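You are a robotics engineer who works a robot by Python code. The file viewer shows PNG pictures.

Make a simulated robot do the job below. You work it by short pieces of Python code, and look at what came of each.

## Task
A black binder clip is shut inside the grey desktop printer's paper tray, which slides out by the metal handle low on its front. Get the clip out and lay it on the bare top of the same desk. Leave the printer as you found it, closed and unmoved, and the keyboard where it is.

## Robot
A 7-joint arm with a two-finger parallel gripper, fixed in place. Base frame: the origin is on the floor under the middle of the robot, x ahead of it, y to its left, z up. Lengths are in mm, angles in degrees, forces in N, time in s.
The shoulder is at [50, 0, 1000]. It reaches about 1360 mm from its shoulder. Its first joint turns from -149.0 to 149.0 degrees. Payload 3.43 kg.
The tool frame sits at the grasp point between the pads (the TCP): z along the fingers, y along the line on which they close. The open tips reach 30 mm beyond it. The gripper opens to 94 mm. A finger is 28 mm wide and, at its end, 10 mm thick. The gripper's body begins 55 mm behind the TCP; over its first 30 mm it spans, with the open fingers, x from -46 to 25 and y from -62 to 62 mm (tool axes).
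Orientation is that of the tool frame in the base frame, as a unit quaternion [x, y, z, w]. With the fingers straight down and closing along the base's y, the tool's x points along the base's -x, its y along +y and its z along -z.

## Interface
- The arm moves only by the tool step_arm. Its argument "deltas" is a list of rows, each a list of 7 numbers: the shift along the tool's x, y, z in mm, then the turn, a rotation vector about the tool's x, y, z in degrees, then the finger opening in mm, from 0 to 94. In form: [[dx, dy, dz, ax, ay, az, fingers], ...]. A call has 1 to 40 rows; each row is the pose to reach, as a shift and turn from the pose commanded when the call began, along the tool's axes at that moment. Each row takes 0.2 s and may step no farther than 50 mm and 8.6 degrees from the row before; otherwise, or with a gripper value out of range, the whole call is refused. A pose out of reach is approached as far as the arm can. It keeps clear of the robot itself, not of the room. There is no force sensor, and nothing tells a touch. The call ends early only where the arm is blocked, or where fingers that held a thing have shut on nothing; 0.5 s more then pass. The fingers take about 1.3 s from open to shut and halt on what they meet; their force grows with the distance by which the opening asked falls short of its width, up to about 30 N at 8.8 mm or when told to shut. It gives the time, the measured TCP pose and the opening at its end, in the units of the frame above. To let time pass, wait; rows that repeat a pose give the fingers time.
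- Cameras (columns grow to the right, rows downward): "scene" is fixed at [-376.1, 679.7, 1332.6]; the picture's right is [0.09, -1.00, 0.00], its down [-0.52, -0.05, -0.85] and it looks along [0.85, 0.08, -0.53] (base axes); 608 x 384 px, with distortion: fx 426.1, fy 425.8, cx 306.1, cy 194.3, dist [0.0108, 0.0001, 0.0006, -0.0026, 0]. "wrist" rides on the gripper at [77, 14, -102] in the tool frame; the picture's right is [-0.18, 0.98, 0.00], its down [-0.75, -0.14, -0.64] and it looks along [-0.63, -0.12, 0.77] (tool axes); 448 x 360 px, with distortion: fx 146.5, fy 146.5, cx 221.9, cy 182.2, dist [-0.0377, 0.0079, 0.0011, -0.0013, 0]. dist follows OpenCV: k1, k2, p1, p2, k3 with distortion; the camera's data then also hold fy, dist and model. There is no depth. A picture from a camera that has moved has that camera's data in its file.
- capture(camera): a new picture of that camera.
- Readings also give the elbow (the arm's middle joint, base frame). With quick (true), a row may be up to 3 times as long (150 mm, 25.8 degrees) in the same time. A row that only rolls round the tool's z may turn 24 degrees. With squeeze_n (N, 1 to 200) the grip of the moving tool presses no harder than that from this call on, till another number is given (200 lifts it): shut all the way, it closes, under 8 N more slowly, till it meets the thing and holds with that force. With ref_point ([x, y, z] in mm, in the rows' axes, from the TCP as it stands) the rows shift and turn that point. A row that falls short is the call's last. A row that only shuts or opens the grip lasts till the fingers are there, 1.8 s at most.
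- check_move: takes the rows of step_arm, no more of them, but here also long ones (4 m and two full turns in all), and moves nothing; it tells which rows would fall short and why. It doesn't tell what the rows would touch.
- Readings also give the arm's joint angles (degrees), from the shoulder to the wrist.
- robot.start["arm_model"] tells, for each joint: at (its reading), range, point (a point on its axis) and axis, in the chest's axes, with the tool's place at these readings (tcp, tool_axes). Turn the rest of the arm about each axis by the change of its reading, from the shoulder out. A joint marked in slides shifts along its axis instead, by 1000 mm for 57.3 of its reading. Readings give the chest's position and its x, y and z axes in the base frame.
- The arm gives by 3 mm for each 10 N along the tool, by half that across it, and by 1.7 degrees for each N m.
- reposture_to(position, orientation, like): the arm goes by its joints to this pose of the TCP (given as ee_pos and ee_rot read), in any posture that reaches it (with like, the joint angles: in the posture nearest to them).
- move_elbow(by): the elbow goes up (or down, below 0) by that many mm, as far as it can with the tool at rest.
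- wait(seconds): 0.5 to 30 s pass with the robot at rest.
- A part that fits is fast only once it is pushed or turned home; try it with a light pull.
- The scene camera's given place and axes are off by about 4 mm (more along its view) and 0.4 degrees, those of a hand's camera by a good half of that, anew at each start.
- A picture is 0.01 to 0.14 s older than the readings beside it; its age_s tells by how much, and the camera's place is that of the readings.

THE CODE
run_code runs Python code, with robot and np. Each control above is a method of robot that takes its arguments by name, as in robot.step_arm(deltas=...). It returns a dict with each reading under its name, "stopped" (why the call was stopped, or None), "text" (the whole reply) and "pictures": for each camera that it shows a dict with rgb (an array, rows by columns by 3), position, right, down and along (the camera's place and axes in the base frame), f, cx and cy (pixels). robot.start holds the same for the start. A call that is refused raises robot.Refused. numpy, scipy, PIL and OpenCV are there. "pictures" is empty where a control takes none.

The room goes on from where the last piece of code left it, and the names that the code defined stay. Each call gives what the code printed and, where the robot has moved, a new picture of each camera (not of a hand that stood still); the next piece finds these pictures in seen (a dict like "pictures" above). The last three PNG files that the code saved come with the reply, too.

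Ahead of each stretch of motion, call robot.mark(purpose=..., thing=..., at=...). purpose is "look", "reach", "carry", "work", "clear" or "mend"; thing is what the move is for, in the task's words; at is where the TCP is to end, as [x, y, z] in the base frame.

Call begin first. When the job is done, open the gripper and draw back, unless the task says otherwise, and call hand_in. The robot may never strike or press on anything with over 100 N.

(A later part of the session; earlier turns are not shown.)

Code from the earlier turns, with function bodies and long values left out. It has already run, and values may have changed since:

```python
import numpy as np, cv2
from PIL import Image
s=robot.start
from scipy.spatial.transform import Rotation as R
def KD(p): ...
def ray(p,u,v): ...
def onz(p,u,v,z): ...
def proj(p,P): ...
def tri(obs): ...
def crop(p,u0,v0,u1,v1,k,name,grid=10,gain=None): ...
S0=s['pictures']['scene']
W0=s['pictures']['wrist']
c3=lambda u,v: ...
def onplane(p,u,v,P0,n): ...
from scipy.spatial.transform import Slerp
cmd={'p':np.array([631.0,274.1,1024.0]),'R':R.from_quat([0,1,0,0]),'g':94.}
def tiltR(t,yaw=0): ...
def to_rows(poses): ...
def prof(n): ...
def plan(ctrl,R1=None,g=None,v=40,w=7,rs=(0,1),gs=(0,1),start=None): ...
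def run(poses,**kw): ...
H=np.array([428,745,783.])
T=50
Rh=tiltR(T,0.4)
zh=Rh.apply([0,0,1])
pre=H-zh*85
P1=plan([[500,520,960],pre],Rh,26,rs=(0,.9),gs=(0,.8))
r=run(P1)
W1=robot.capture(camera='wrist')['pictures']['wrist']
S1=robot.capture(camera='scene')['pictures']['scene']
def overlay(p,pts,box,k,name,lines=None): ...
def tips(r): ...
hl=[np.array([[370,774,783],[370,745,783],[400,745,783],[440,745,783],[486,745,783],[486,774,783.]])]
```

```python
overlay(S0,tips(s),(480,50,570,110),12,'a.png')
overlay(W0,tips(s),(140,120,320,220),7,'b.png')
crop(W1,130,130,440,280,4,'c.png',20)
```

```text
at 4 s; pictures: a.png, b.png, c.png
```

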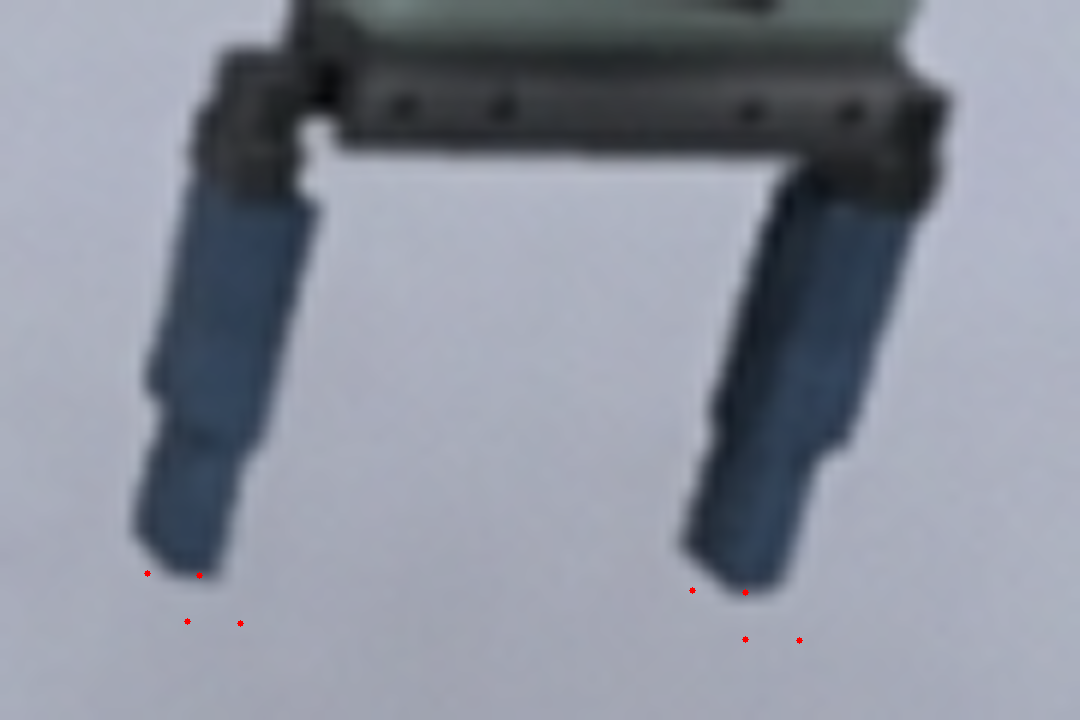

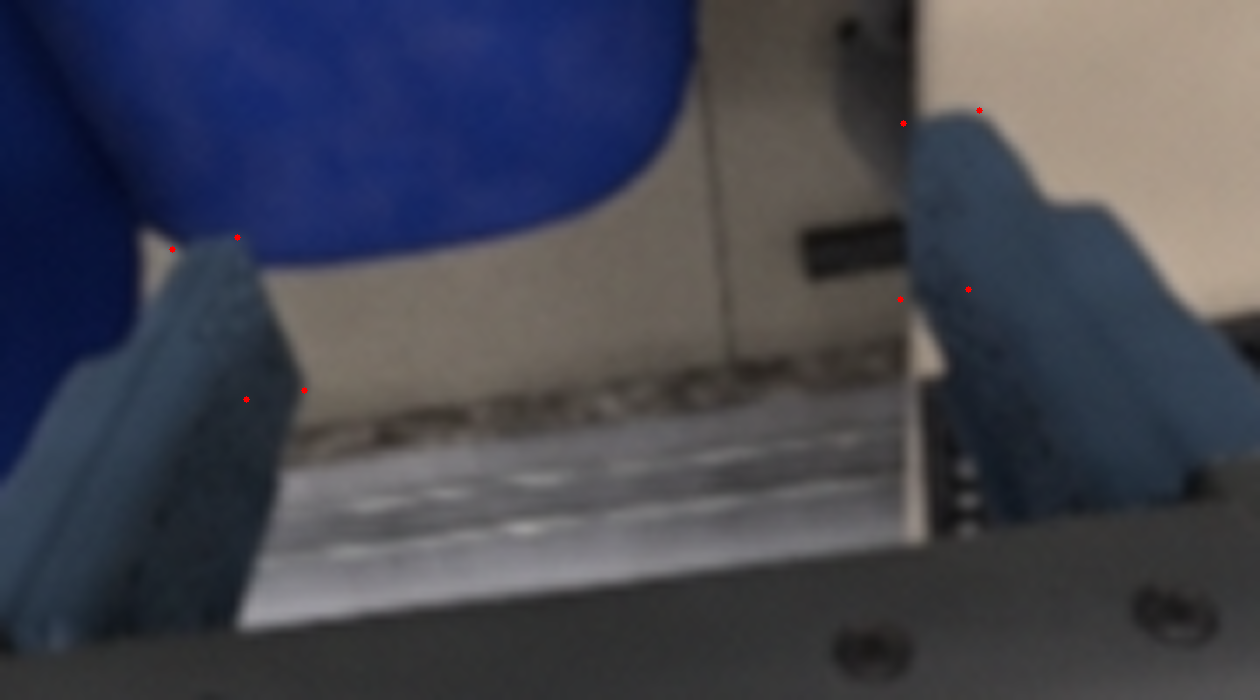

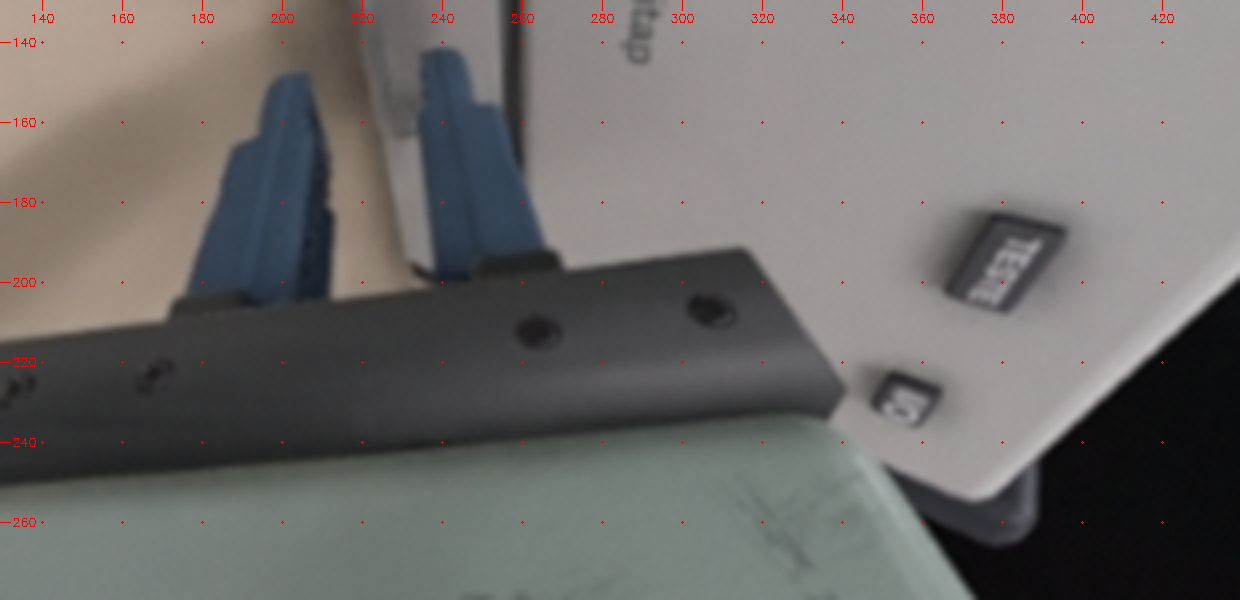

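```python
from scipy.optimize import least_squares
def corr(p,x):
    M=np.array([p['right'],p['down'],p['along']]).T
    M2=M@R.from_rotvec(x[:3],degrees=True).as_matrix()
    q=dict(p);q['right'],q['down'],q['along']=M2.T;q['position']=np.array(p['position'])+M@x[3:6];return q
r1=r
t0,t1=tips(s),tips(r1)
tS0=proj(S0,t0.mean(0))+[-1.2,-3.5];tS1=proj(S1,t1.mean(0))+[0.6,-3.3]
tW=proj(W1,t1.mean(0))+[1.2,-0.3]
common=[((295.3,226.9),(227,72),1.5),((324.8,252.2),(147.5,50.5),.6),((295.8,147),(441,108.5),1.5),((301,131),(383,195),1.5),((303.3,120.5),(357.5,230),1.5)]
def res(x):
    a0,a1,b1=corr(S0,x[:6]),corr(S1,x[:6]),corr(W1,x[6:12])
    e=[x[:3]/.3,x[3:6]/[3,3,6],x[6:9]/.2,x[9:12]/1.5,(proj(a0,t0.mean(0))-tS0)[0]/.4,(proj(a1,t1.mean(0))-tS1)[0]/.4,(proj(b1,t1.mean(0))-tW)[0]/.4]
    for i,(a,b,sg) in enumerate(common):
        X=x[12+3*i:15+3*i];e+=[(proj(a1,X)[0]-a)/(sg*.5),(proj(b1,X)[0]-b)/sg]
    return np.concatenate(e)
x0=np.r_[np.zeros(12),np.concatenate([tri([(S1,*a),(W1,*b)])[0] for a,b,_ in common])]
sol=least_squares(res,x0,x_scale=1,diff_step=None);x=sol.x
np.set_printoptions(precision=2);print(x[:6],x[6:12],x[12:].reshape(-1,3),sol.fun);np.set_printoptions(precision=1)
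cs,cw=x[:6],x[6:12]
CS=lambda p:corr(p,cs);CW=lambda p:corr(p,cw)
a1,b1=CS(S1),CW(W1)
for z in (736,738,740,742,744):
    P=[onz(a1,*c3(*q),z) for q in [(976,758),(1395,772),(1490,1014),(968,992)]]
    print(z,[round(np.linalg.norm(P[i]-P[(i+1)%4]),1) for i in range(4)])
for z in (776,780,784,788):
    print(z,'scene',[onz(a1,*q,z) for q in [(300.5,198.5),(295.3,226.9),(311,205),(310.2,212),(309,220)]])
    print('   wrist',[onz(b1,*q,z) for q in [(227,72),(213.5,90),(216,105),(219.5,122),(223,140),(226,155)]])
```

```text
[-0.27  0.01  0.29 -1.66  2.25 -6.42] [ 0.01 -0.06 -0.04 -1.07  0.45 -0.64] [[362.55 774.8  779.49]
 [330.46 707.92 739.6 ]
 [400.39 775.   953.46]
 [477.76 772.15 955.25]
 [539.32 772.66 955.18]] [-0.89  0.03  0.97 -0.55  0.75 -1.07  0.06 -0.28 -0.18 -0.71  0.3  -0.43
  0.5  -0.01 -0.17  0.42 -0.    0.01 -0.05 -0.08 -0.09 -0.02 -0.29 -0.21
 -0.3   0.03 -0.09  0.24  0.08  0.13 -0.1   0.15  0.06  0.13  0.11 -0.14
 -0.05 -0.16]
736 [np.float64(298.4), np.float64(210.9), np.float64(298.5), np.float64(211.2)]
738 [np.float64(297.4), np.float64(210.2), np.float64(297.5), np.float64(210.5)]
740 [np.float64(296.4), np.float64(209.5), np.float64(296.5), np.float64(209.8)]
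742 [np.float64(295.4), np.float64(208.8), np.float64(295.5), np.float64(209.1)]
744 [np.float64(294.4), np.float64(208.1), np.float64(294.5), np.float64(208.3)]
776 scene [array([483.2, 775.7, 776. ]), array([367.1, 775.3, 776. ]), array([456.9, 748. , 776. ]), array([427.5, 747.4, 776. ]), array([395.6, 747.5, 776. ])]
   wrist [array([362.8, 779.4, 776. ]), array([376.1, 750.5, 776. ]), array([392.2, 749.9, 776. ]), array([413. , 750.4, 776. ]), array([438.4, 750.6, 776. ]), array([462.9, 751.1, 776. ])]
780 scene [array([477., 775., 780.]), array([361.7, 774.6, 780. ]), array([450.8, 747.5, 780. ]), array([421.7, 747. , 780. ]), array([390., 747., 780.])]
   wrist [array([362.6, 774.4, 780. ]), array([375.5, 746.3, 780. ]), array([391.1, 745.8, 780. ]), array([411.3, 746.2, 780. ]), array([435.9, 746.5, 780. ]), array([459.7, 746.9, 780. ])]
784 scene [array([470.8, 774.3, 784. ]), array([356.3, 773.9, 784. ]), array([444.8, 747. , 784. ]), array([415.9, 746.5, 784. ]), array([384.4, 746.5, 784. ])]
   wrist [array([362.3, 769.4, 784. ]), array([374.8, 742.2, 784. ]), array([390. , 741.6, 784. ]), array([409.6, 742.1, 784. ]), array([433.4, 742.3, 784. ]), array([456.5, 742.8, 784. ])]
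788 scene [array([464.6, 773.6, 788. ]), array([351. , 773.2, 788. ]), array([438.8, 746.5, 788. ]), array([410.1, 746. , 788. ]), array([378.8, 746.1, 788. ])]
   wrist [array([362.1, 764.4, 788. ]), array([374.2, 738. , 788. ]), array([388.9, 737.5, 788. ]), array([407.9, 738. , 788. ]), array([431. , 738.2, 788. ]), array([453.3, 738.6, 788. ])]
at 4 s; pictures: none, as the robot has not moved
```

```python
H=np.array([420,747,779.5]);G=H-zh*17
robot.mark(purpose='reach',thing="paper tray's metal handle",at=list(map(float,G)))
P=plan([G-zh*40,G],g=22,v=20,gs=(0,.3))
r=run(P+[(G,Rh,0)])
W2=CW(robot.capture(camera='wrist')['pictures']['wrist']);S2=CS(robot.capture(camera='scene')['pictures']['scene'])
crop(W2,140,20,320,220,5,'a.png',20)
crop(S2,260,130,400,280,6,'b.png',20)
```

```text
time_s: 6.0
ee_pos: [419.8, 734.8, 790.5]
ee_rot: [-0.002, 0.906, 0.424, -0.002]
grip_width: 8.7
joint angles: [-57.4, 83.3, 5.9, 5.2, 36.8, -44.4, 39.3]
elbow: [367.6, 500.1, 930.8]
joints allow a turn about the tool's z of: [130.0, -210.0]
chest position: [1.0, -0.1, 1000.7]
chest axes: [[1.0, 0.0, 0.0], [0.0, 1.0, 0.0], [0.0, 0.0, 1.0]]
cmd [420.1 734.  790.4] err [-0.3  0.8  0.1] [ 0.2  0.1 -0.1] stopped None
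at 6 s; pictures: scene, wrist, a.png, b.png
```

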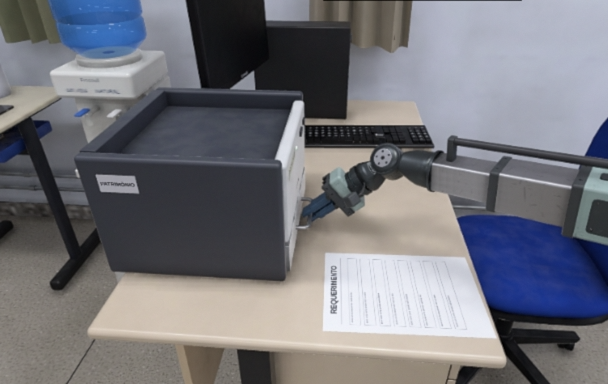

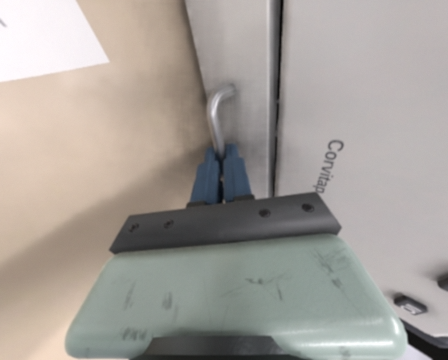

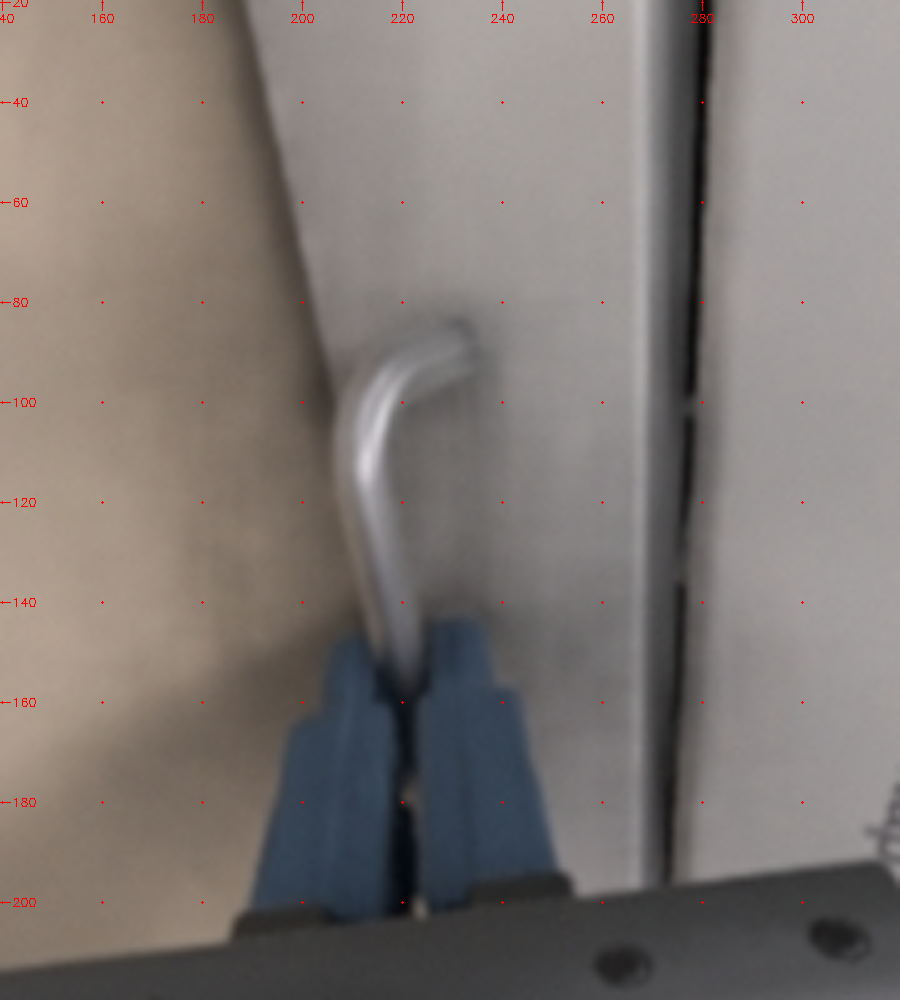

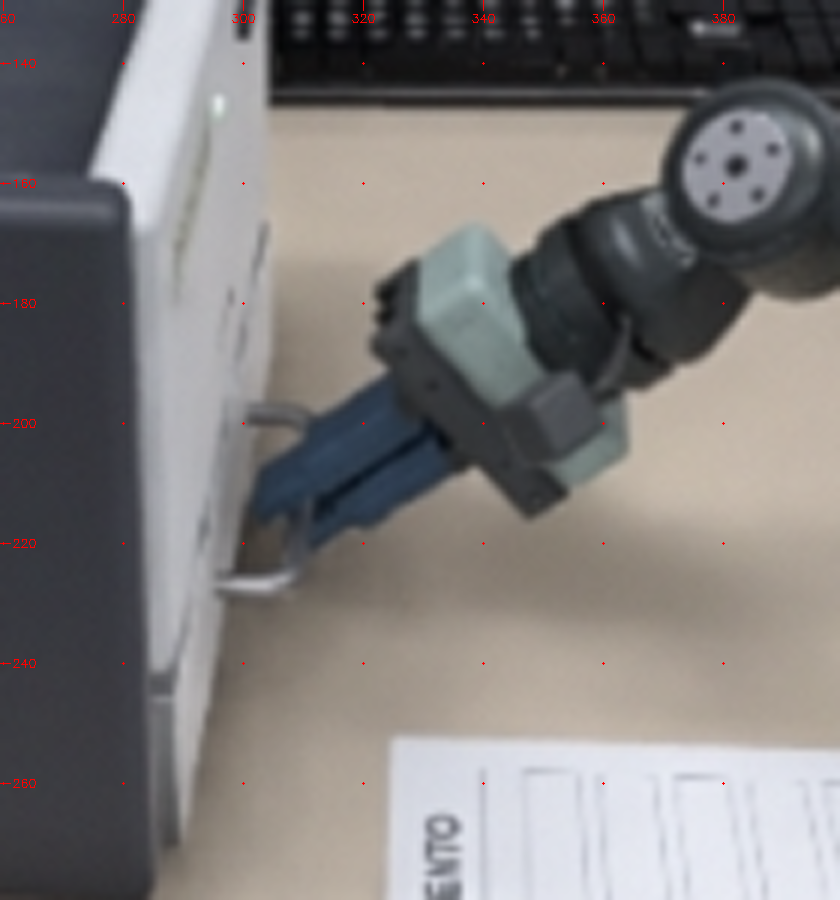

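```python
A=onz(a1,*c3(856,842),744);B=onz(a1,*c3(335,813),744);print(A,B,np.degrees(np.arctan2(*(B-A)[[1,0]])))
print([onz(b1,*q,815) for q in [(257.5,40),(258,100),(259.5,160)]],[onz(W2,*q,815) for q in [(282,20),(278.5,100),(274,195)]])
out=np.array([np.sin(np.radians(.3)),-np.cos(np.radians(.3)),0])
robot.mark(purpose='work',thing="paper tray's metal handle",at=list(map(float,G+out*140)))
r=run(plan([G+out*140],v=16))
W3=CW(robot.capture(camera='wrist')['pictures']['wrist']);S3=CS(robot.capture(camera='scene')['pictures']['scene'])
crop(W3,160,0,448,260,4,'a.png',20)
crop(S3,260,130,420,290,6,'b.png',20)
```

```text
[232.7 781.  744. ] [ 231.2 1134.8  744. ] 90.23698820471195
[array([341.4, 785.1, 815. ]), array([395.4, 782.2, 815. ]), array([479.7, 781.8, 815. ])] [array([330. , 783.8, 815. ]), array([373.6, 783.3, 815. ]), array([477.7, 784. , 815. ])]
time_s: 8.8
ee_pos: [419.8, 595.8, 790.2]
ee_rot: [-0.003, 0.905, 0.426, -0.004]
grip_width: 8.7
joint angles: [-49.8, 81.9, 2.7, 2.1, 42.6, -48.2, 30.0]
elbow: [360.8, 364.9, 935.4]
joints allow a turn about the tool's z of: [140.0, -200.0]
chest position: [0.9, -0.1, 1000.7]
chest axes: [[1.0, 0.0, 0.0001], [0.0, 1.0, 0.0], [-0.0001, 0.0, 1.0]]
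cmd [420.8 594.  790.4] err [-1.   1.8 -0.2] [0.4 0.3 0.1] stopped None
at 9 s; pictures: scene, wrist, a.png, b.png
```

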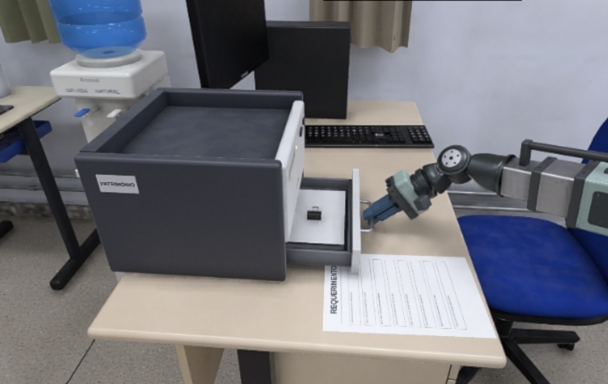

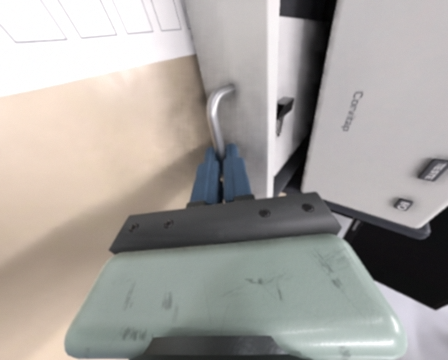

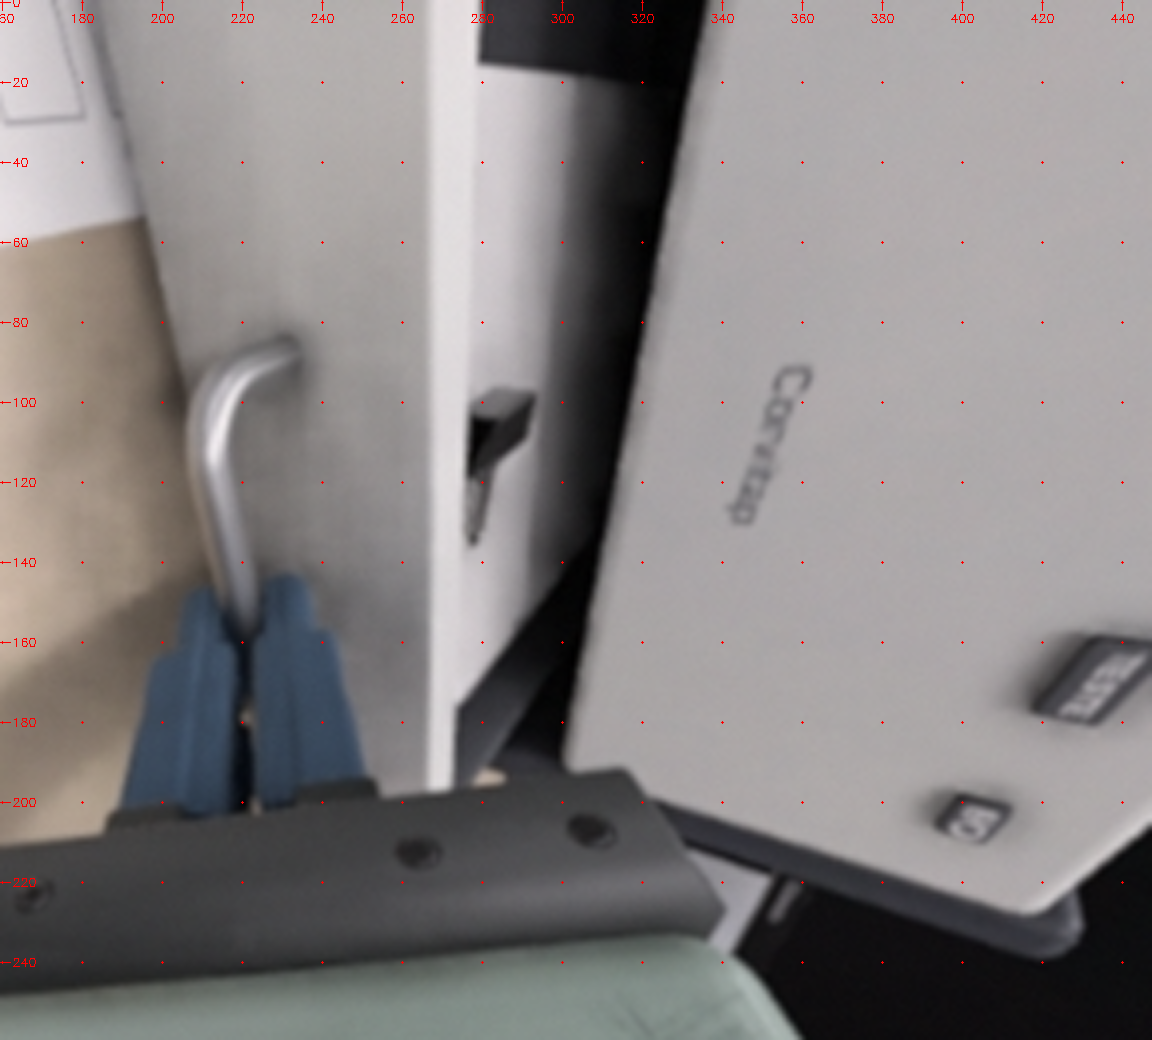

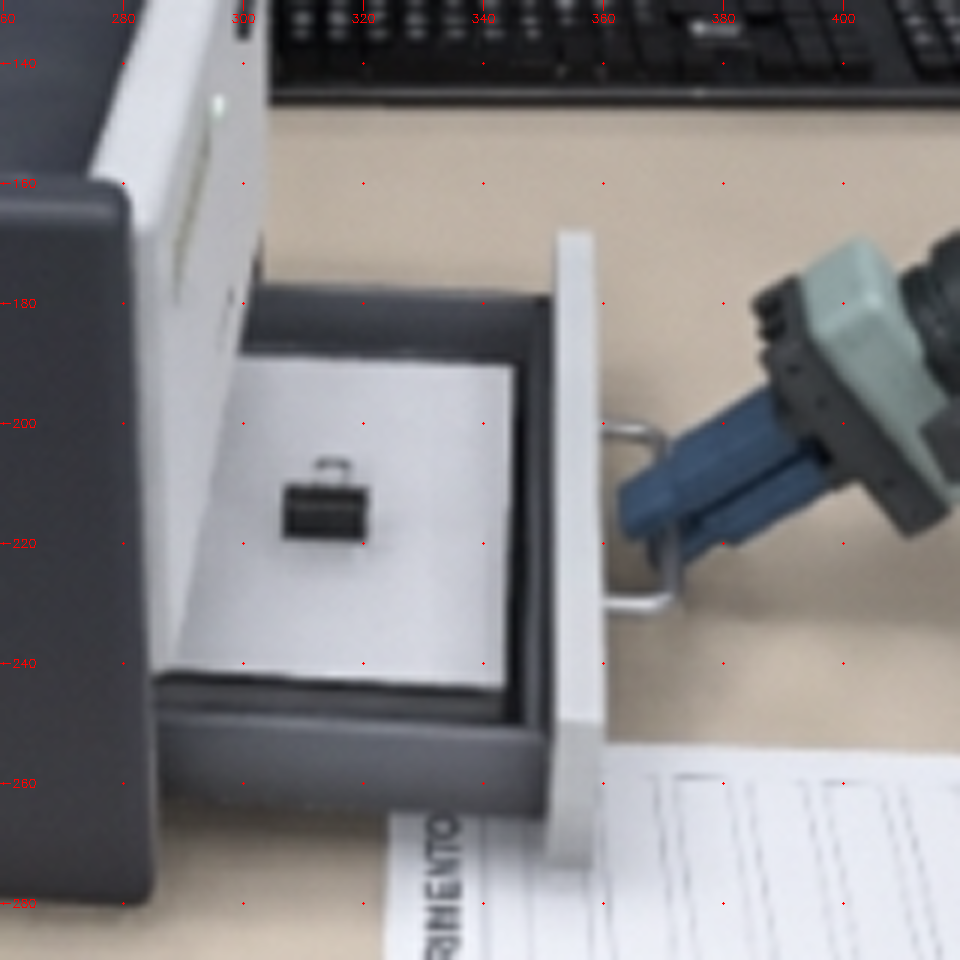

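```python
crop(S3,298,198,332,228,30,'a.png',2,gain=.6)
crop(W3,265,88,305,142,20,'b.png',5,gain=.6)
print(tri([(S3,306.5,219),(W3,293,98)]),tri([(S3,306.5,214.3),(W3,293,98)]))
for z in (755,760,765,770,775,780):
    print(z,'scene',[onz(S3,*q,z) for q in [(345,190.5),(343.5,244),(300,189),(289,241)]],'wrist',[onz(W3,*q,z) for q in [(280,15.5),(302,18),(274,176),(290,154)]])
print([onz(S3,*q,813) for q in [(352.3,168),(358.3,168),(352,249),(360.3,249.5)]])
```

```text
(array([394.4, 753.5, 786.2]), [array([-0.2, -2.5]), array([-3.4, -2.3])]) (array([397.1, 753.3, 790.7]), [array([-0. , -0.2]), array([-0.3, -0.2])])
755 scene [array([563.8, 668.1, 755. ]), array([342.6, 668.3, 755. ]), array([561.5, 785.2, 755. ]), array([342.9, 786.7, 755. ])] wrist [array([308.6, 786. , 755. ]), array([308.6, 871.2, 755. ]), array([568.4, 786.1, 755. ]), array([562.6, 883.8, 755. ])]
760 scene [array([555.7, 668.2, 760. ]), array([336.3, 668.4, 760. ]), array([553.3, 784.3, 760. ]), array([336.7, 785.8, 760. ])] wrist [array([310.3, 774.2, 760. ]), array([310.2, 855.5, 760. ]), array([558.4, 774.3, 760. ]), array([552.8, 867.6, 760. ])]
765 scene [array([547.5, 668.3, 765. ]), array([330.1, 668.5, 765. ]), array([545.1, 783.4, 765. ]), array([330.4, 784.9, 765. ])] wrist [array([311.9, 762.4, 765. ]), array([311.9, 839.9, 765. ]), array([548.3, 762.5, 765. ]), array([542.9, 851.4, 765. ])]
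770 scene [array([539.3, 668.4, 770. ]), array([323.8, 668.6, 770. ]), array([537. , 782.5, 770. ]), array([324.1, 783.9, 770. ])] wrist [array([313.6, 750.6, 770. ]), array([313.5, 824.3, 770. ]), array([538.2, 750.7, 770. ]), array([533.1, 835.2, 770. ])]
775 scene [array([531.1, 668.5, 775. ]), array([317.5, 668.7, 775. ]), array([528.8, 781.6, 775. ]), array([317.9, 783. , 775. ])] wrist [array([315.2, 738.8, 775. ]), array([315.2, 808.6, 775. ]), array([528.1, 738.9, 775. ]), array([523.3, 819. , 775. ])]
780 scene [array([523. , 668.6, 780. ]), array([311.3, 668.8, 780. ]), array([520.7, 780.7, 780. ]), array([311.6, 782.1, 780. ])] wrist [array([316.9, 727. , 780. ]), array([316.8, 793. , 780. ]), array([518.1, 727.1, 780. ]), array([513.5, 802.7, 780. ])]
[array([580.6, 652.3, 813. ]), array([581.9, 637. , 813. ]), array([256.1, 653.1, 813. ]), array([256. , 637.3, 813. ])]
at 9 s; pictures: a.png, b.png
```

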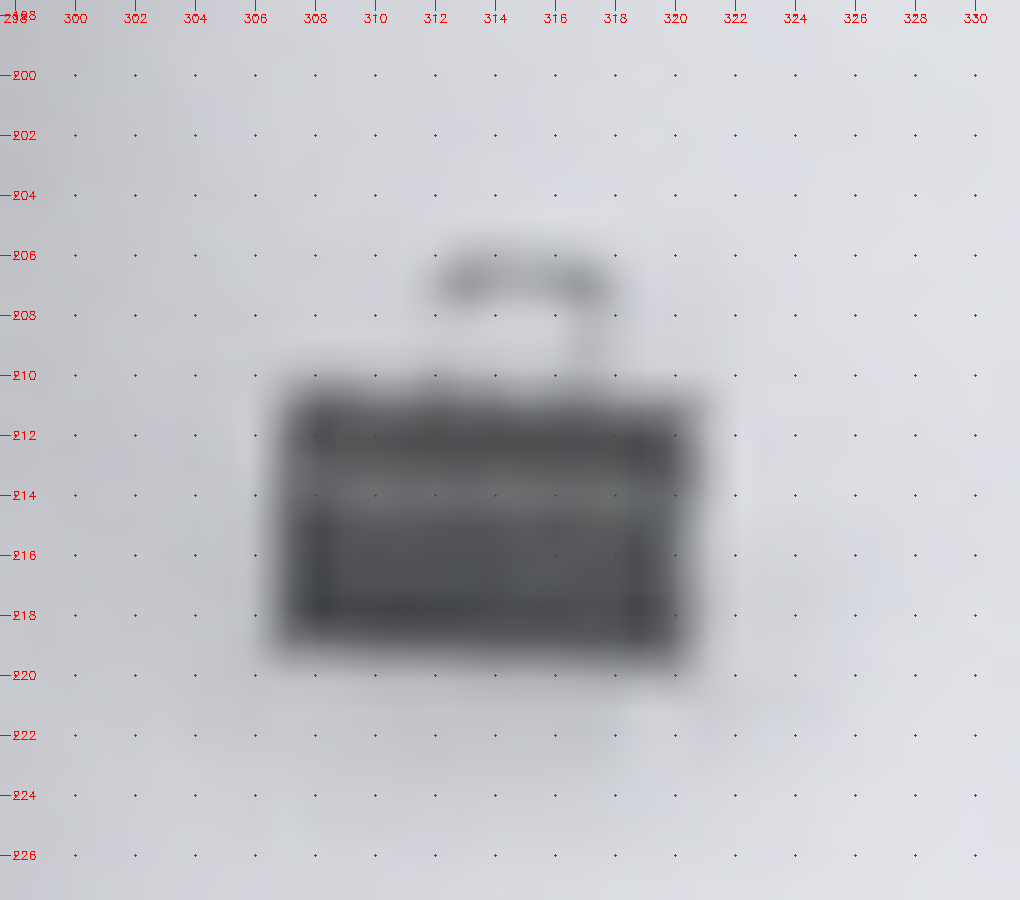

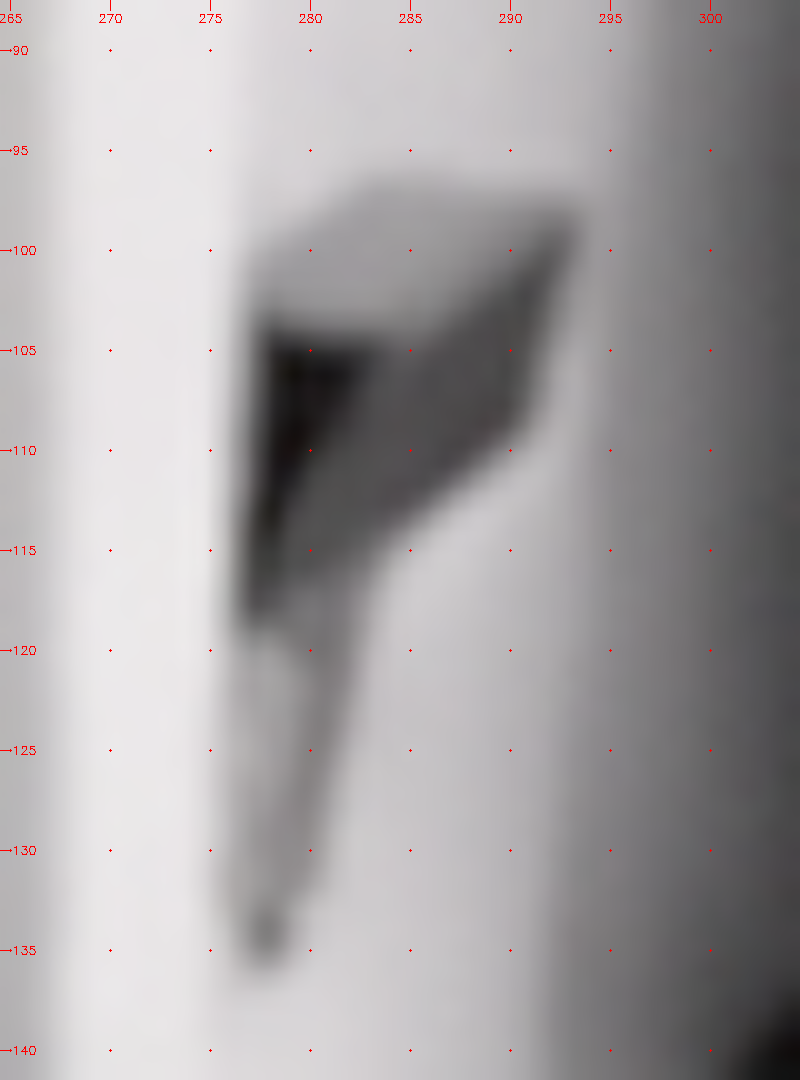

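```python
robot.mark(purpose='work',thing="paper tray's metal handle",at=list(map(float,G+out*185)))
r=run(plan([G+out*185],v=11))
W4=CW(robot.capture(camera='wrist')['pictures']['wrist']);S4=CS(robot.capture(camera='scene')['pictures']['scene'])
crop(S4,315,198,349,228,30,'a.png',2,gain=.6)
crop(S4,260,130,440,290,6,'b.png',20)
def shift(a,b,box):
    u0,v0,u1,v1=box
    f=lambda p:cv2.cvtColor(p['rgb'][v0:v1,u0:u1],cv2.COLOR_RGB2GRAY).astype(np.float32)
    M=np.eye(2,3,dtype=np.float32);cc,M=cv2.findTransformECC(f(a),f(b),M,cv2.MOTION_TRANSLATION);return [round(float(q),2) for q in (*M[:,2],cc)]
print('printer shift px',shift(S0,S4,(85,165,150,205)),shift(S0,S4,(240,85,300,165)))
```

```text
time_s: 10.6
ee_pos: [419.3, 550.2, 791.0]
ee_rot: [-0.004, 0.905, 0.425, -0.005]
grip_width: 8.7
joint angles: [-46.8, 81.4, 1.8, 1.1, 44.3, -50.1, 26.7]
elbow: [353.6, 323.0, 931.1]
joints allow a turn about the tool's z of: [140.0, -200.0]
chest position: [0.9, 0.0, 1000.7]
chest axes: [[1.0, 0.0, 0.0001], [0.0, 1.0, -0.0001], [-0.0001, 0.0001, 1.0]]
cmd [421.1 549.  790.4] err [-1.8  1.2  0.6] [0.3 0.3 0.3] stopped None
printer shift px [-0.0, -0.0, 1.0] [-0.01, -0.01, 1.0]
at 11 s; pictures: scene, wrist, a.png, b.png
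```

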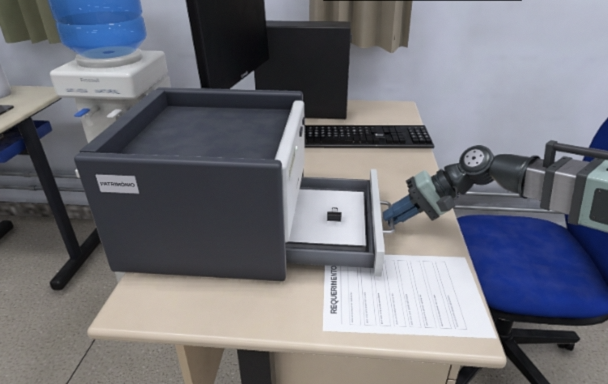

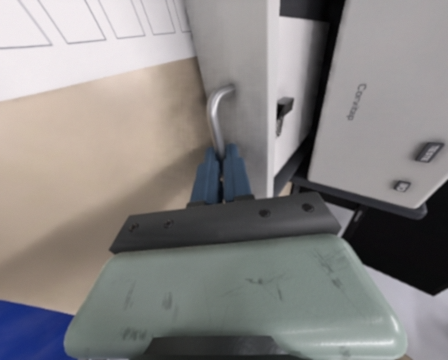

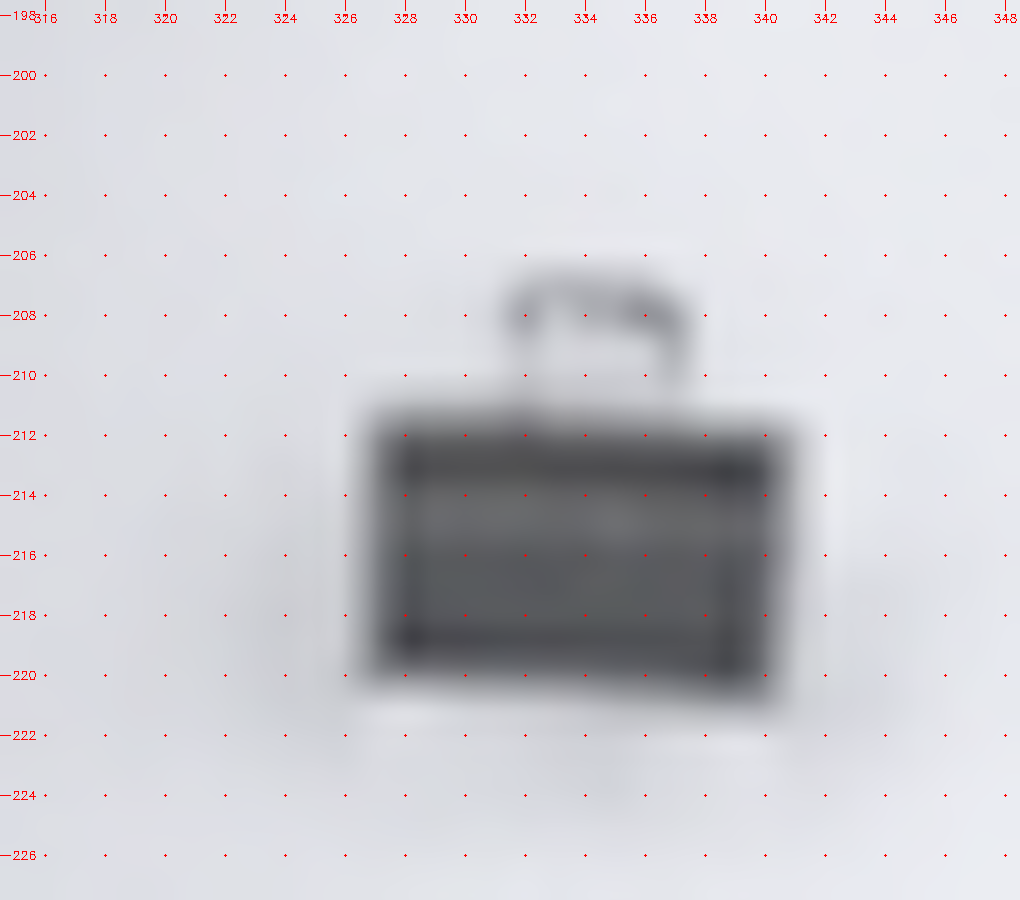

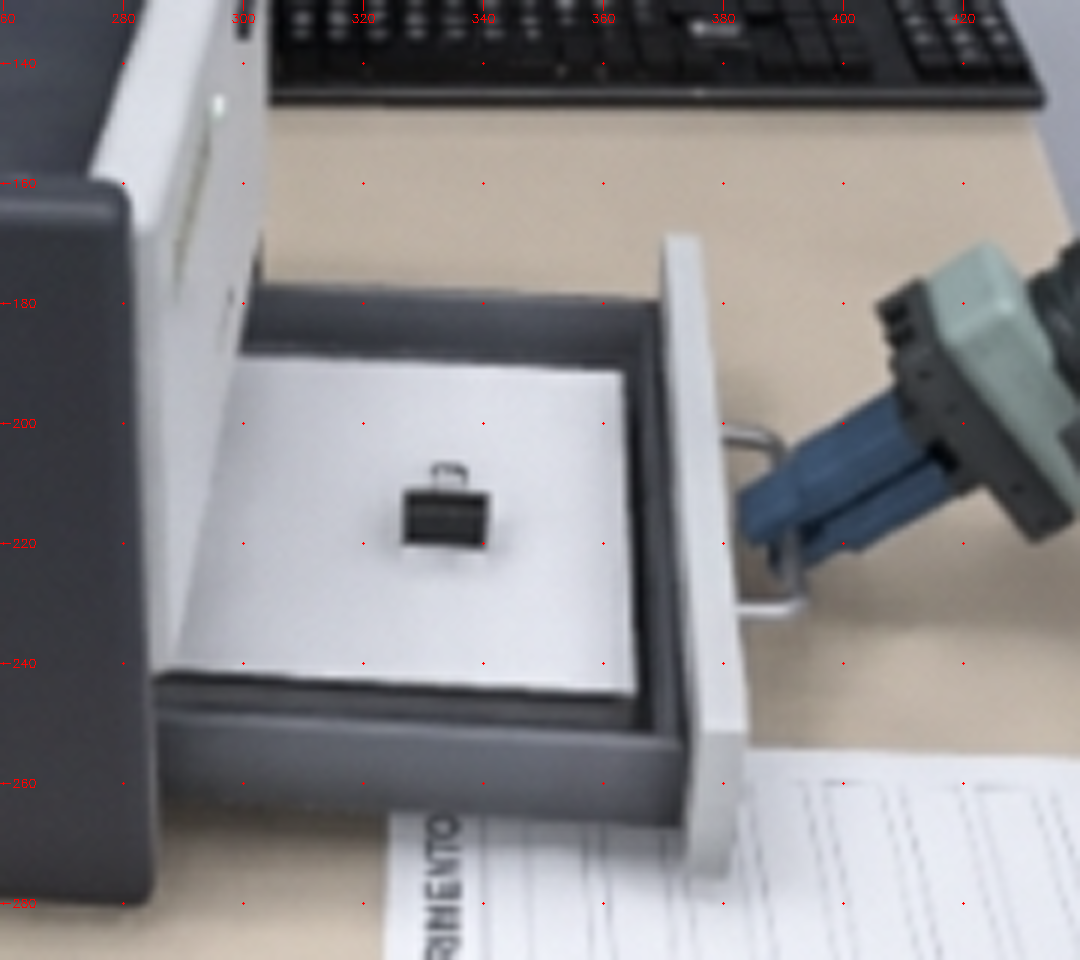

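```python
r_open=r
print([onz(S4,*q,777) for q in [(326.6,220.3),(340.3,221)]])
def hand_pts(p,Rr,g):
    L=[]
    for x in(-14,14):
        for sg in(-1,1):
            for z in np.linspace(-55,30,18):
                for y in(g/2,g/2+(10 if z>0 else 16)): L.append([x,sg*y,z])
    for x in(-46,-10,25):
        for y in np.linspace(-62,62,7):
            for z in(-55,-85,-115): L.append([x,y,z])
    for dx in(-18,18):
        for dy in(-18,18):
            for dz in(-18,18): L.append([77+dx,14+dy,-102+dz])
    for a in np.linspace(0,6.28,12):
        L.append([60*np.cos(a),60*np.sin(a),-200])
    return p+Rr.apply(L)
def clear(poses,boxes,sub=4):
    a=[(cmd['p'],cmd['R'],max(cmd['g'],9))]+poses;res={k:[] for k in boxes}
    for i in range(len(a)-1):
        sl=Slerp([0,1],R.concatenate([a[i][1],a[i+1][1]]))
        P=np.vstack([hand_pts(a[i][0]*(1-u)+a[i+1][0]*u,sl(u),a[i][2]*(1-u)+a[i+1][2]*u) for u in np.linspace(0,1,sub+1)[1:]])
        for k,(lo,hi) in boxes.items():
            res[k].append(int(np.linalg.norm(np.maximum(0,np.maximum(np.array(lo)-P,P-np.array(hi))),axis=1).min()))
    for k in res: print(k,res[k])
boxes={'desk':([80,395,700],[1330,1100,740]),'printer':([232,770,740],[605,1135,1003]),'front':([255,591,745],[583,608,815]),'bar':([362,560,777],[478,566,782]),'sideF':([545,600,745],[562,775,810])}
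Rd=tiltR(0,0)
C=np.array([409,693.5,777.])
G2=np.array([419.8,549.7,790.6])
above=C+[0,0,85]
rel=(G2,Rh,22)
P=[rel]+plan([G2-zh*75,[418,520,900],[412,650,925],above],Rd,54,v=30,w=7.5,rs=(.15,.85),gs=(.2,.8),start=rel)
print(len(P));print(np.array([q[0] for q in P]));clear(P,boxes)
print(robot.check_move(deltas=to_rows(P+[(C+[0,0,33],Rd,54)]))['text'])
```

```text
[array([396.4, 707.9, 777. ]), array([396.3, 677.3, 777. ])]
14
[[419.8 549.7 790.6]
 [419.8 546.4 793.5]
 [419.8 537.3 802.9]
 [419.7 526.5 821.7]
 [418.9 526.  847.4]
 [417.7 540.2 869. ]
 [416.4 561.8 883.6]
 [415.  586.5 892.1]
 [413.6 612.4 895.6]
 [412.2 638.4 894. ]
 [410.8 663.4 886.4]
 [409.8 681.8 874.9]
 [409.2 690.9 865.5]
 [409.  693.5 862. ]]
desk [15, 15, 20, 32, 52, 75, 93, 106, 114, 118, 116, 104, 95, 92]
printer [183, 184, 189, 198, 206, 191, 169, 144, 111, 76, 44, 26, 17, 14]
front [4, 5, 10, 19, 29, 38, 44, 43, 42, 43, 43, 44, 47, 50]
bar [2, 7, 6, 9, 25, 43, 54, 64, 72, 81, 89, 96, 101, 103]
sideF [111, 112, 113, 115, 118, 122, 125, 126, 126, 127, 128, 126, 124, 123]
every row is in reach
at 11 s; pictures: scene, wrist
```

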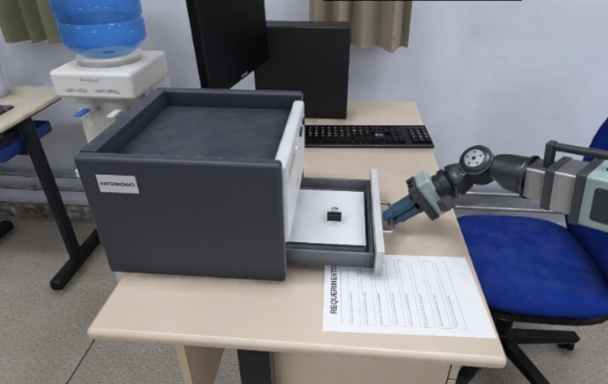

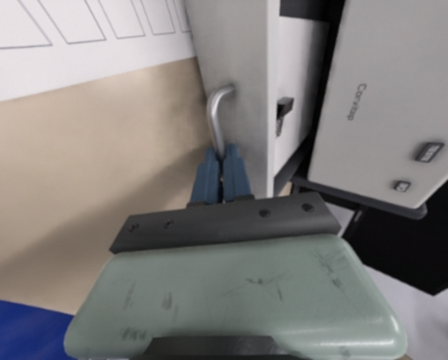

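```python
C=np.array([408,692.6,777.]);above=C+[0,0,75]
robot.mark(purpose='clear',thing="paper tray's metal handle",at=list(map(float,G2)))
r=run([rel])
robot.mark(purpose='reach',thing="black binder clip",at=list(map(float,C+[0,0,33])))
P=plan([G2-zh*80,[418,520,895],[411,665,920],above],Rd,52,v=30,w=7.5,rs=(.15,.85),gs=(.2,.8))
r=run(P)
W5=CW(robot.capture(camera='wrist')['pictures']['wrist']);S5=CS(robot.capture(camera='scene')['pictures']['scene'])
crop(W5,170,80,280,190,9,'a.png',10,gain=.7)
crop(S5,260,40,440,290,4,'b.png',20)
```

```text
time_s: 11.4
ee_pos: [420.3, 550.3, 791.8]
ee_rot: [-0.006, 0.907, 0.421, 0.0]
grip_width: 21.6
joint angles: [-46.9, 81.7, 1.7, 1.1, 43.3, -50.1, 27.1]
elbow: [354.5, 324.0, 933.0]
joints allow a turn about the tool's z of: [140.0, -200.0]
chest position: [1.0, -0.1, 1000.7]
chest axes: [[1.0, 0.0, 0.0], [0.0, 1.0, 0.0], [0.0, 0.0, 1.0]]
cmd [419.8 549.7 790.6] err [0.5 0.6 1.2] [-0.2 -0.3  0.2] stopped None
time_s: 14.5
ee_pos: [408.0, 692.4, 852.7]
ee_rot: [0.002, 1.0, -0.001, 0.002]
grip_width: 52.5
joint angles: [-62.7, 93.8, 8.4, 7.8, -0.3, -93.9, 62.9]
elbow: [361.9, 605.0, 1045.8]
joints allow a turn about the tool's z of: [110.0, -230.0]
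chest position: [1.0, -0.1, 1000.7]
chest axes: [[1.0, 0.0, 0.0], [0.0, 1.0, 0.0], [0.0, 0.0, 1.0]]
cmd [408.  692.6 852. ] err [ 0.  -0.2  0.7] [-0.1 -0.2 -0.2] stopped None
at 15 s; pictures: scene, wrist, a.png, b.png
```

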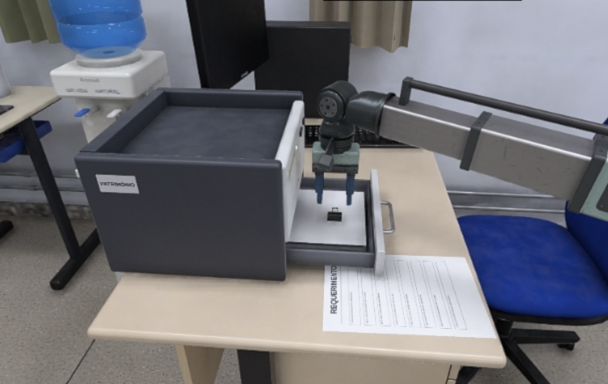

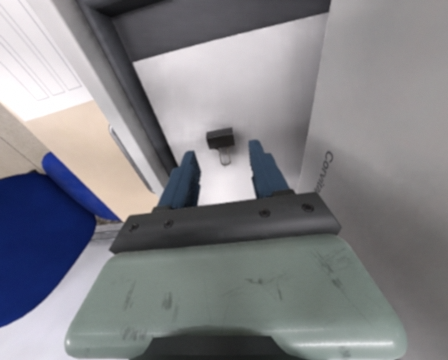

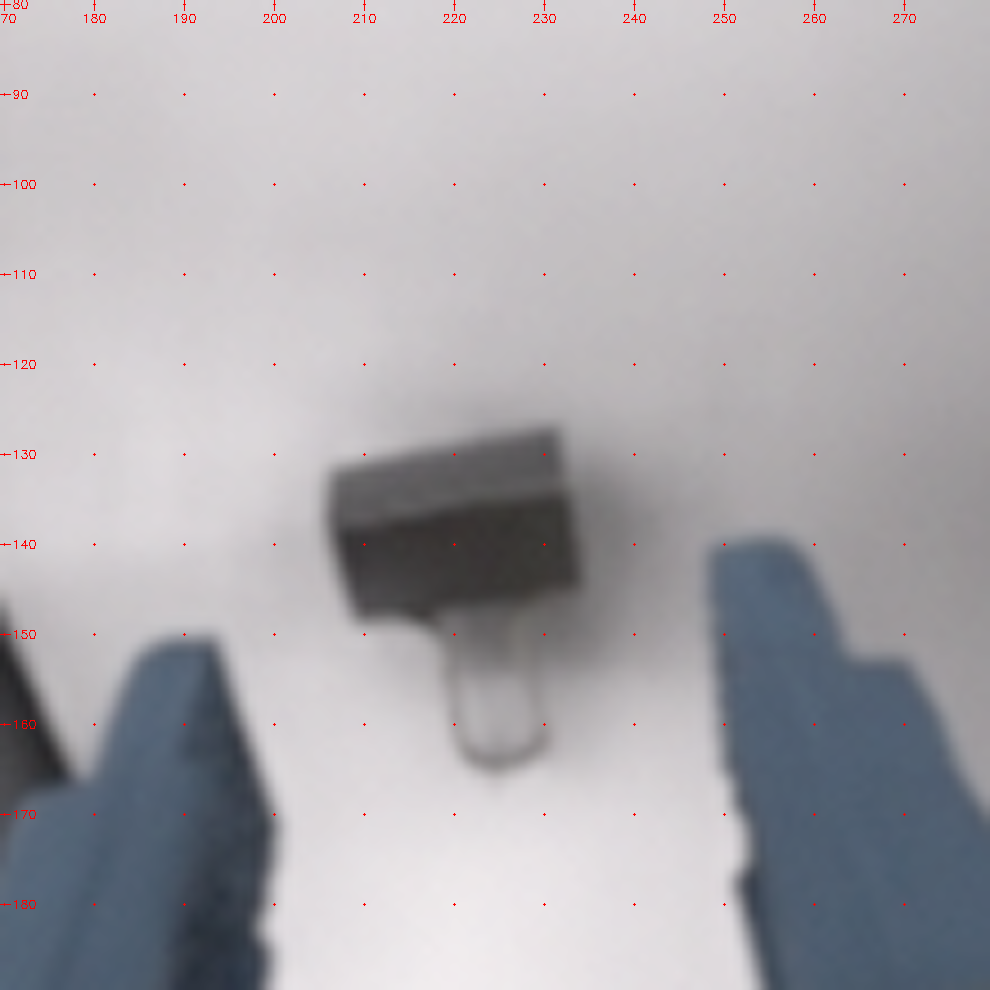

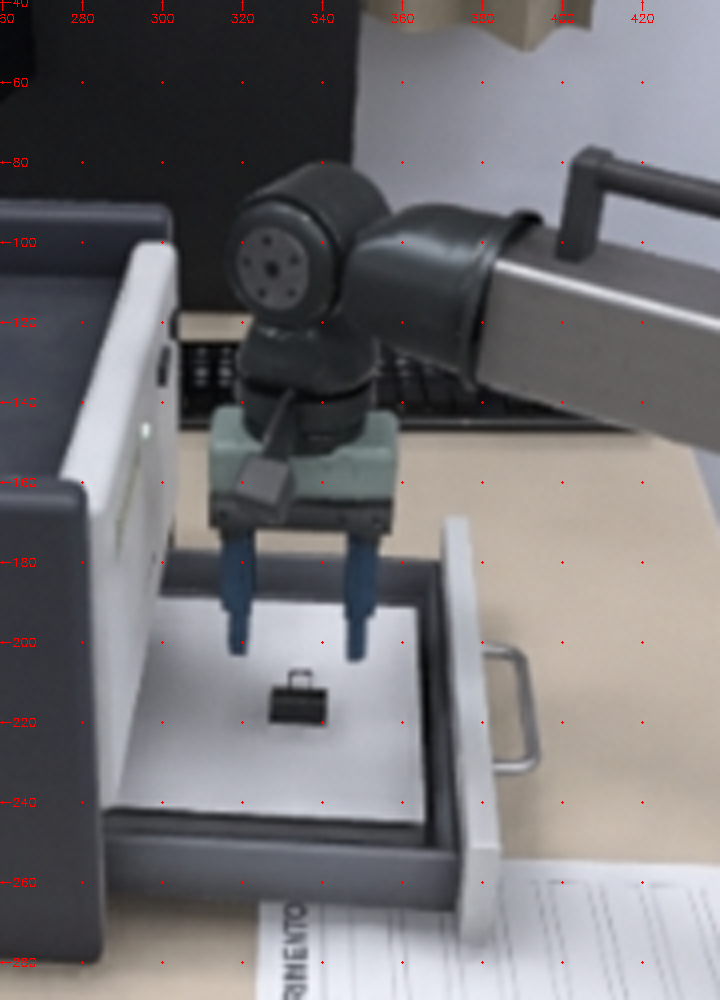

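```python
print('bottom +y',tri([(S4,326.6,220.3),(W5,231.7,126.9)]))
print('bottom -y',tri([(S4,340.3,221),(W5,206.2,131.4)]))
print('top +y',tri([(S4,326.6,214.7),(W5,232.6,134.3)]))
print('top -y',tri([(S4,340.7,215.2),(W5,205.9,138.3)]))
print('lip +y',tri([(S4,326.7,211.2),(W5,234,144.8)]))
print('lip -y',tri([(S4,341,211.6),(W5,209,148.8)]))
print('paper corner',tri([(S4,365.6,245.2),(W5,132.5,62.5)]))
for z in (773,775,777,779): print(z,onz(W5,132.5,62.5,z),onz(W5,231.7,126.9,z),onz(W5,206.2,131.4,z))
print('tray shift',shift(S4,S5,(350,235,395,285)))
print(onz(a1,*c3(918,443),740),onz(a1,*c3(1302,444),740),onz(a1,*c3(1330,550),740))
crop(W5,115,45,155,85,20,'a.png',5)
```

```text
bottom +y (array([395. , 706.9, 778. ]), [array([ 0.5, -0. ]), array([ 0.8, -0.2])])
bottom -y (array([394.1, 675.9, 779.1]), [array([ 0.6, -0.2]), array([ 1. , -0.5])])
top +y (array([399.2, 707. , 790.4]), [array([ 0.6, -0. ]), array([ 1.2, -0.3])])
top -y (array([397. , 675.8, 792.8]), [array([ 0.5, -0.2]), array([ 0.9, -0.4])])
lip +y (array([412.1, 707.1, 791.1]), [array([ 0.8, -0. ]), array([ 1.4, -0.3])])
lip -y (array([410.6, 675.8, 793.1]), [array([ 0.4, -0.1]), array([ 0.6, -0.3])])
paper corner (array([315.8, 622.6, 776.7]), [array([ 0.3, -0.1]), array([ 0.6, -0.3])])
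773 [315.6 620.1 773. ] [396.9 705.8 773. ] [396.6 673.4 773. ]
775 [315.8 621.  775. ] [396.1 705.8 775. ] [395.8 673.8 775. ]
777 [316. 622. 777.] [395.4 705.8 777. ] [395.1 674.2 777. ]
779 [316.2 622.9 779. ] [394.7 705.8 779. ] [394.4 674.5 779. ]
tray shift [0.31, -0.4, 0.95]
[841.3 796.2 740. ] [872.6 390.7 740. ] [650.3 401.  740. ]
at 15 s; pictures: a.png
```

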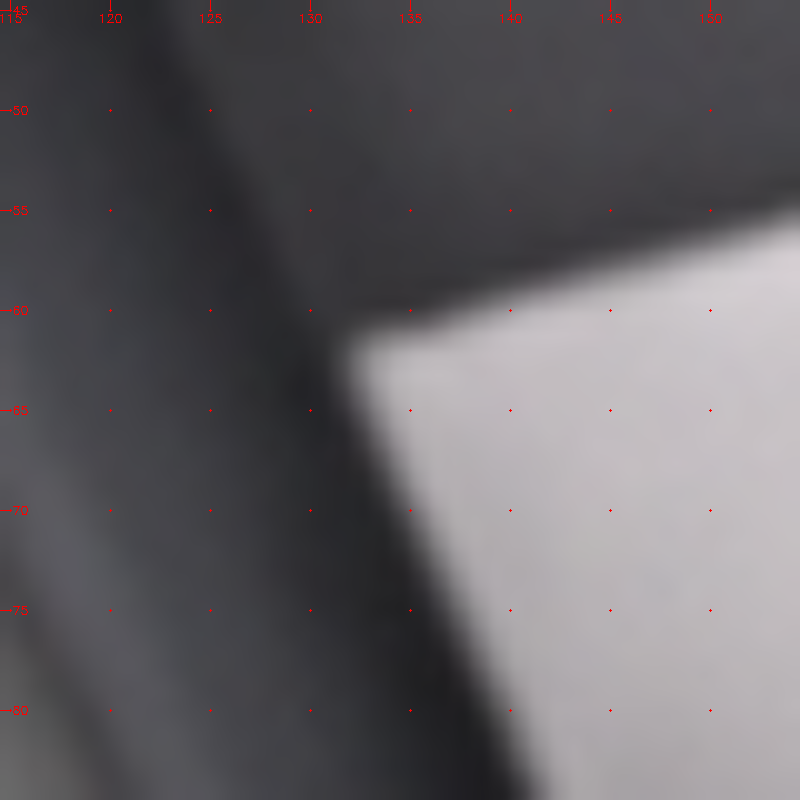

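```python
Gc=np.array([406.5,690.6,809.5])
robot.mark(purpose='reach',thing="black binder clip",at=list(map(float,Gc)))
r=run(plan([Gc],g=46,v=14)+[(Gc,Rd,0)])
r_grasp=r
W6=CW(robot.capture(camera='wrist')['pictures']['wrist']);S6=CS(robot.capture(camera='scene')['pictures']['scene'])
crop(W6,170,100,280,210,9,'a.png',10,gain=.7)
crop(S6,290,160,390,260,9,'b.png',20)
```

```text
time_s: 16.9
ee_pos: [407.0, 689.9, 808.3]
ee_rot: [0.002, 1.0, -0.001, 0.002]
grip_width: 30.8
joint angles: [-62.7, 90.7, 8.3, 7.7, -0.2, -90.7, 62.9]
elbow: [362.8, 602.6, 1008.2]
joints allow a turn about the tool's z of: [110.0, -230.0]
chest position: [1.0, -0.1, 1000.7]
chest axes: [[1.0, 0.0, 0.0], [0.0, 1.0, 0.0], [0.0, 0.0, 1.0]]
cmd [406.5 690.6 809.5] err [ 0.5 -0.7 -1.2] [-0.1 -0.2 -0.2] stopped None
at 17 s; pictures: scene, wrist, a.png, b.png
```

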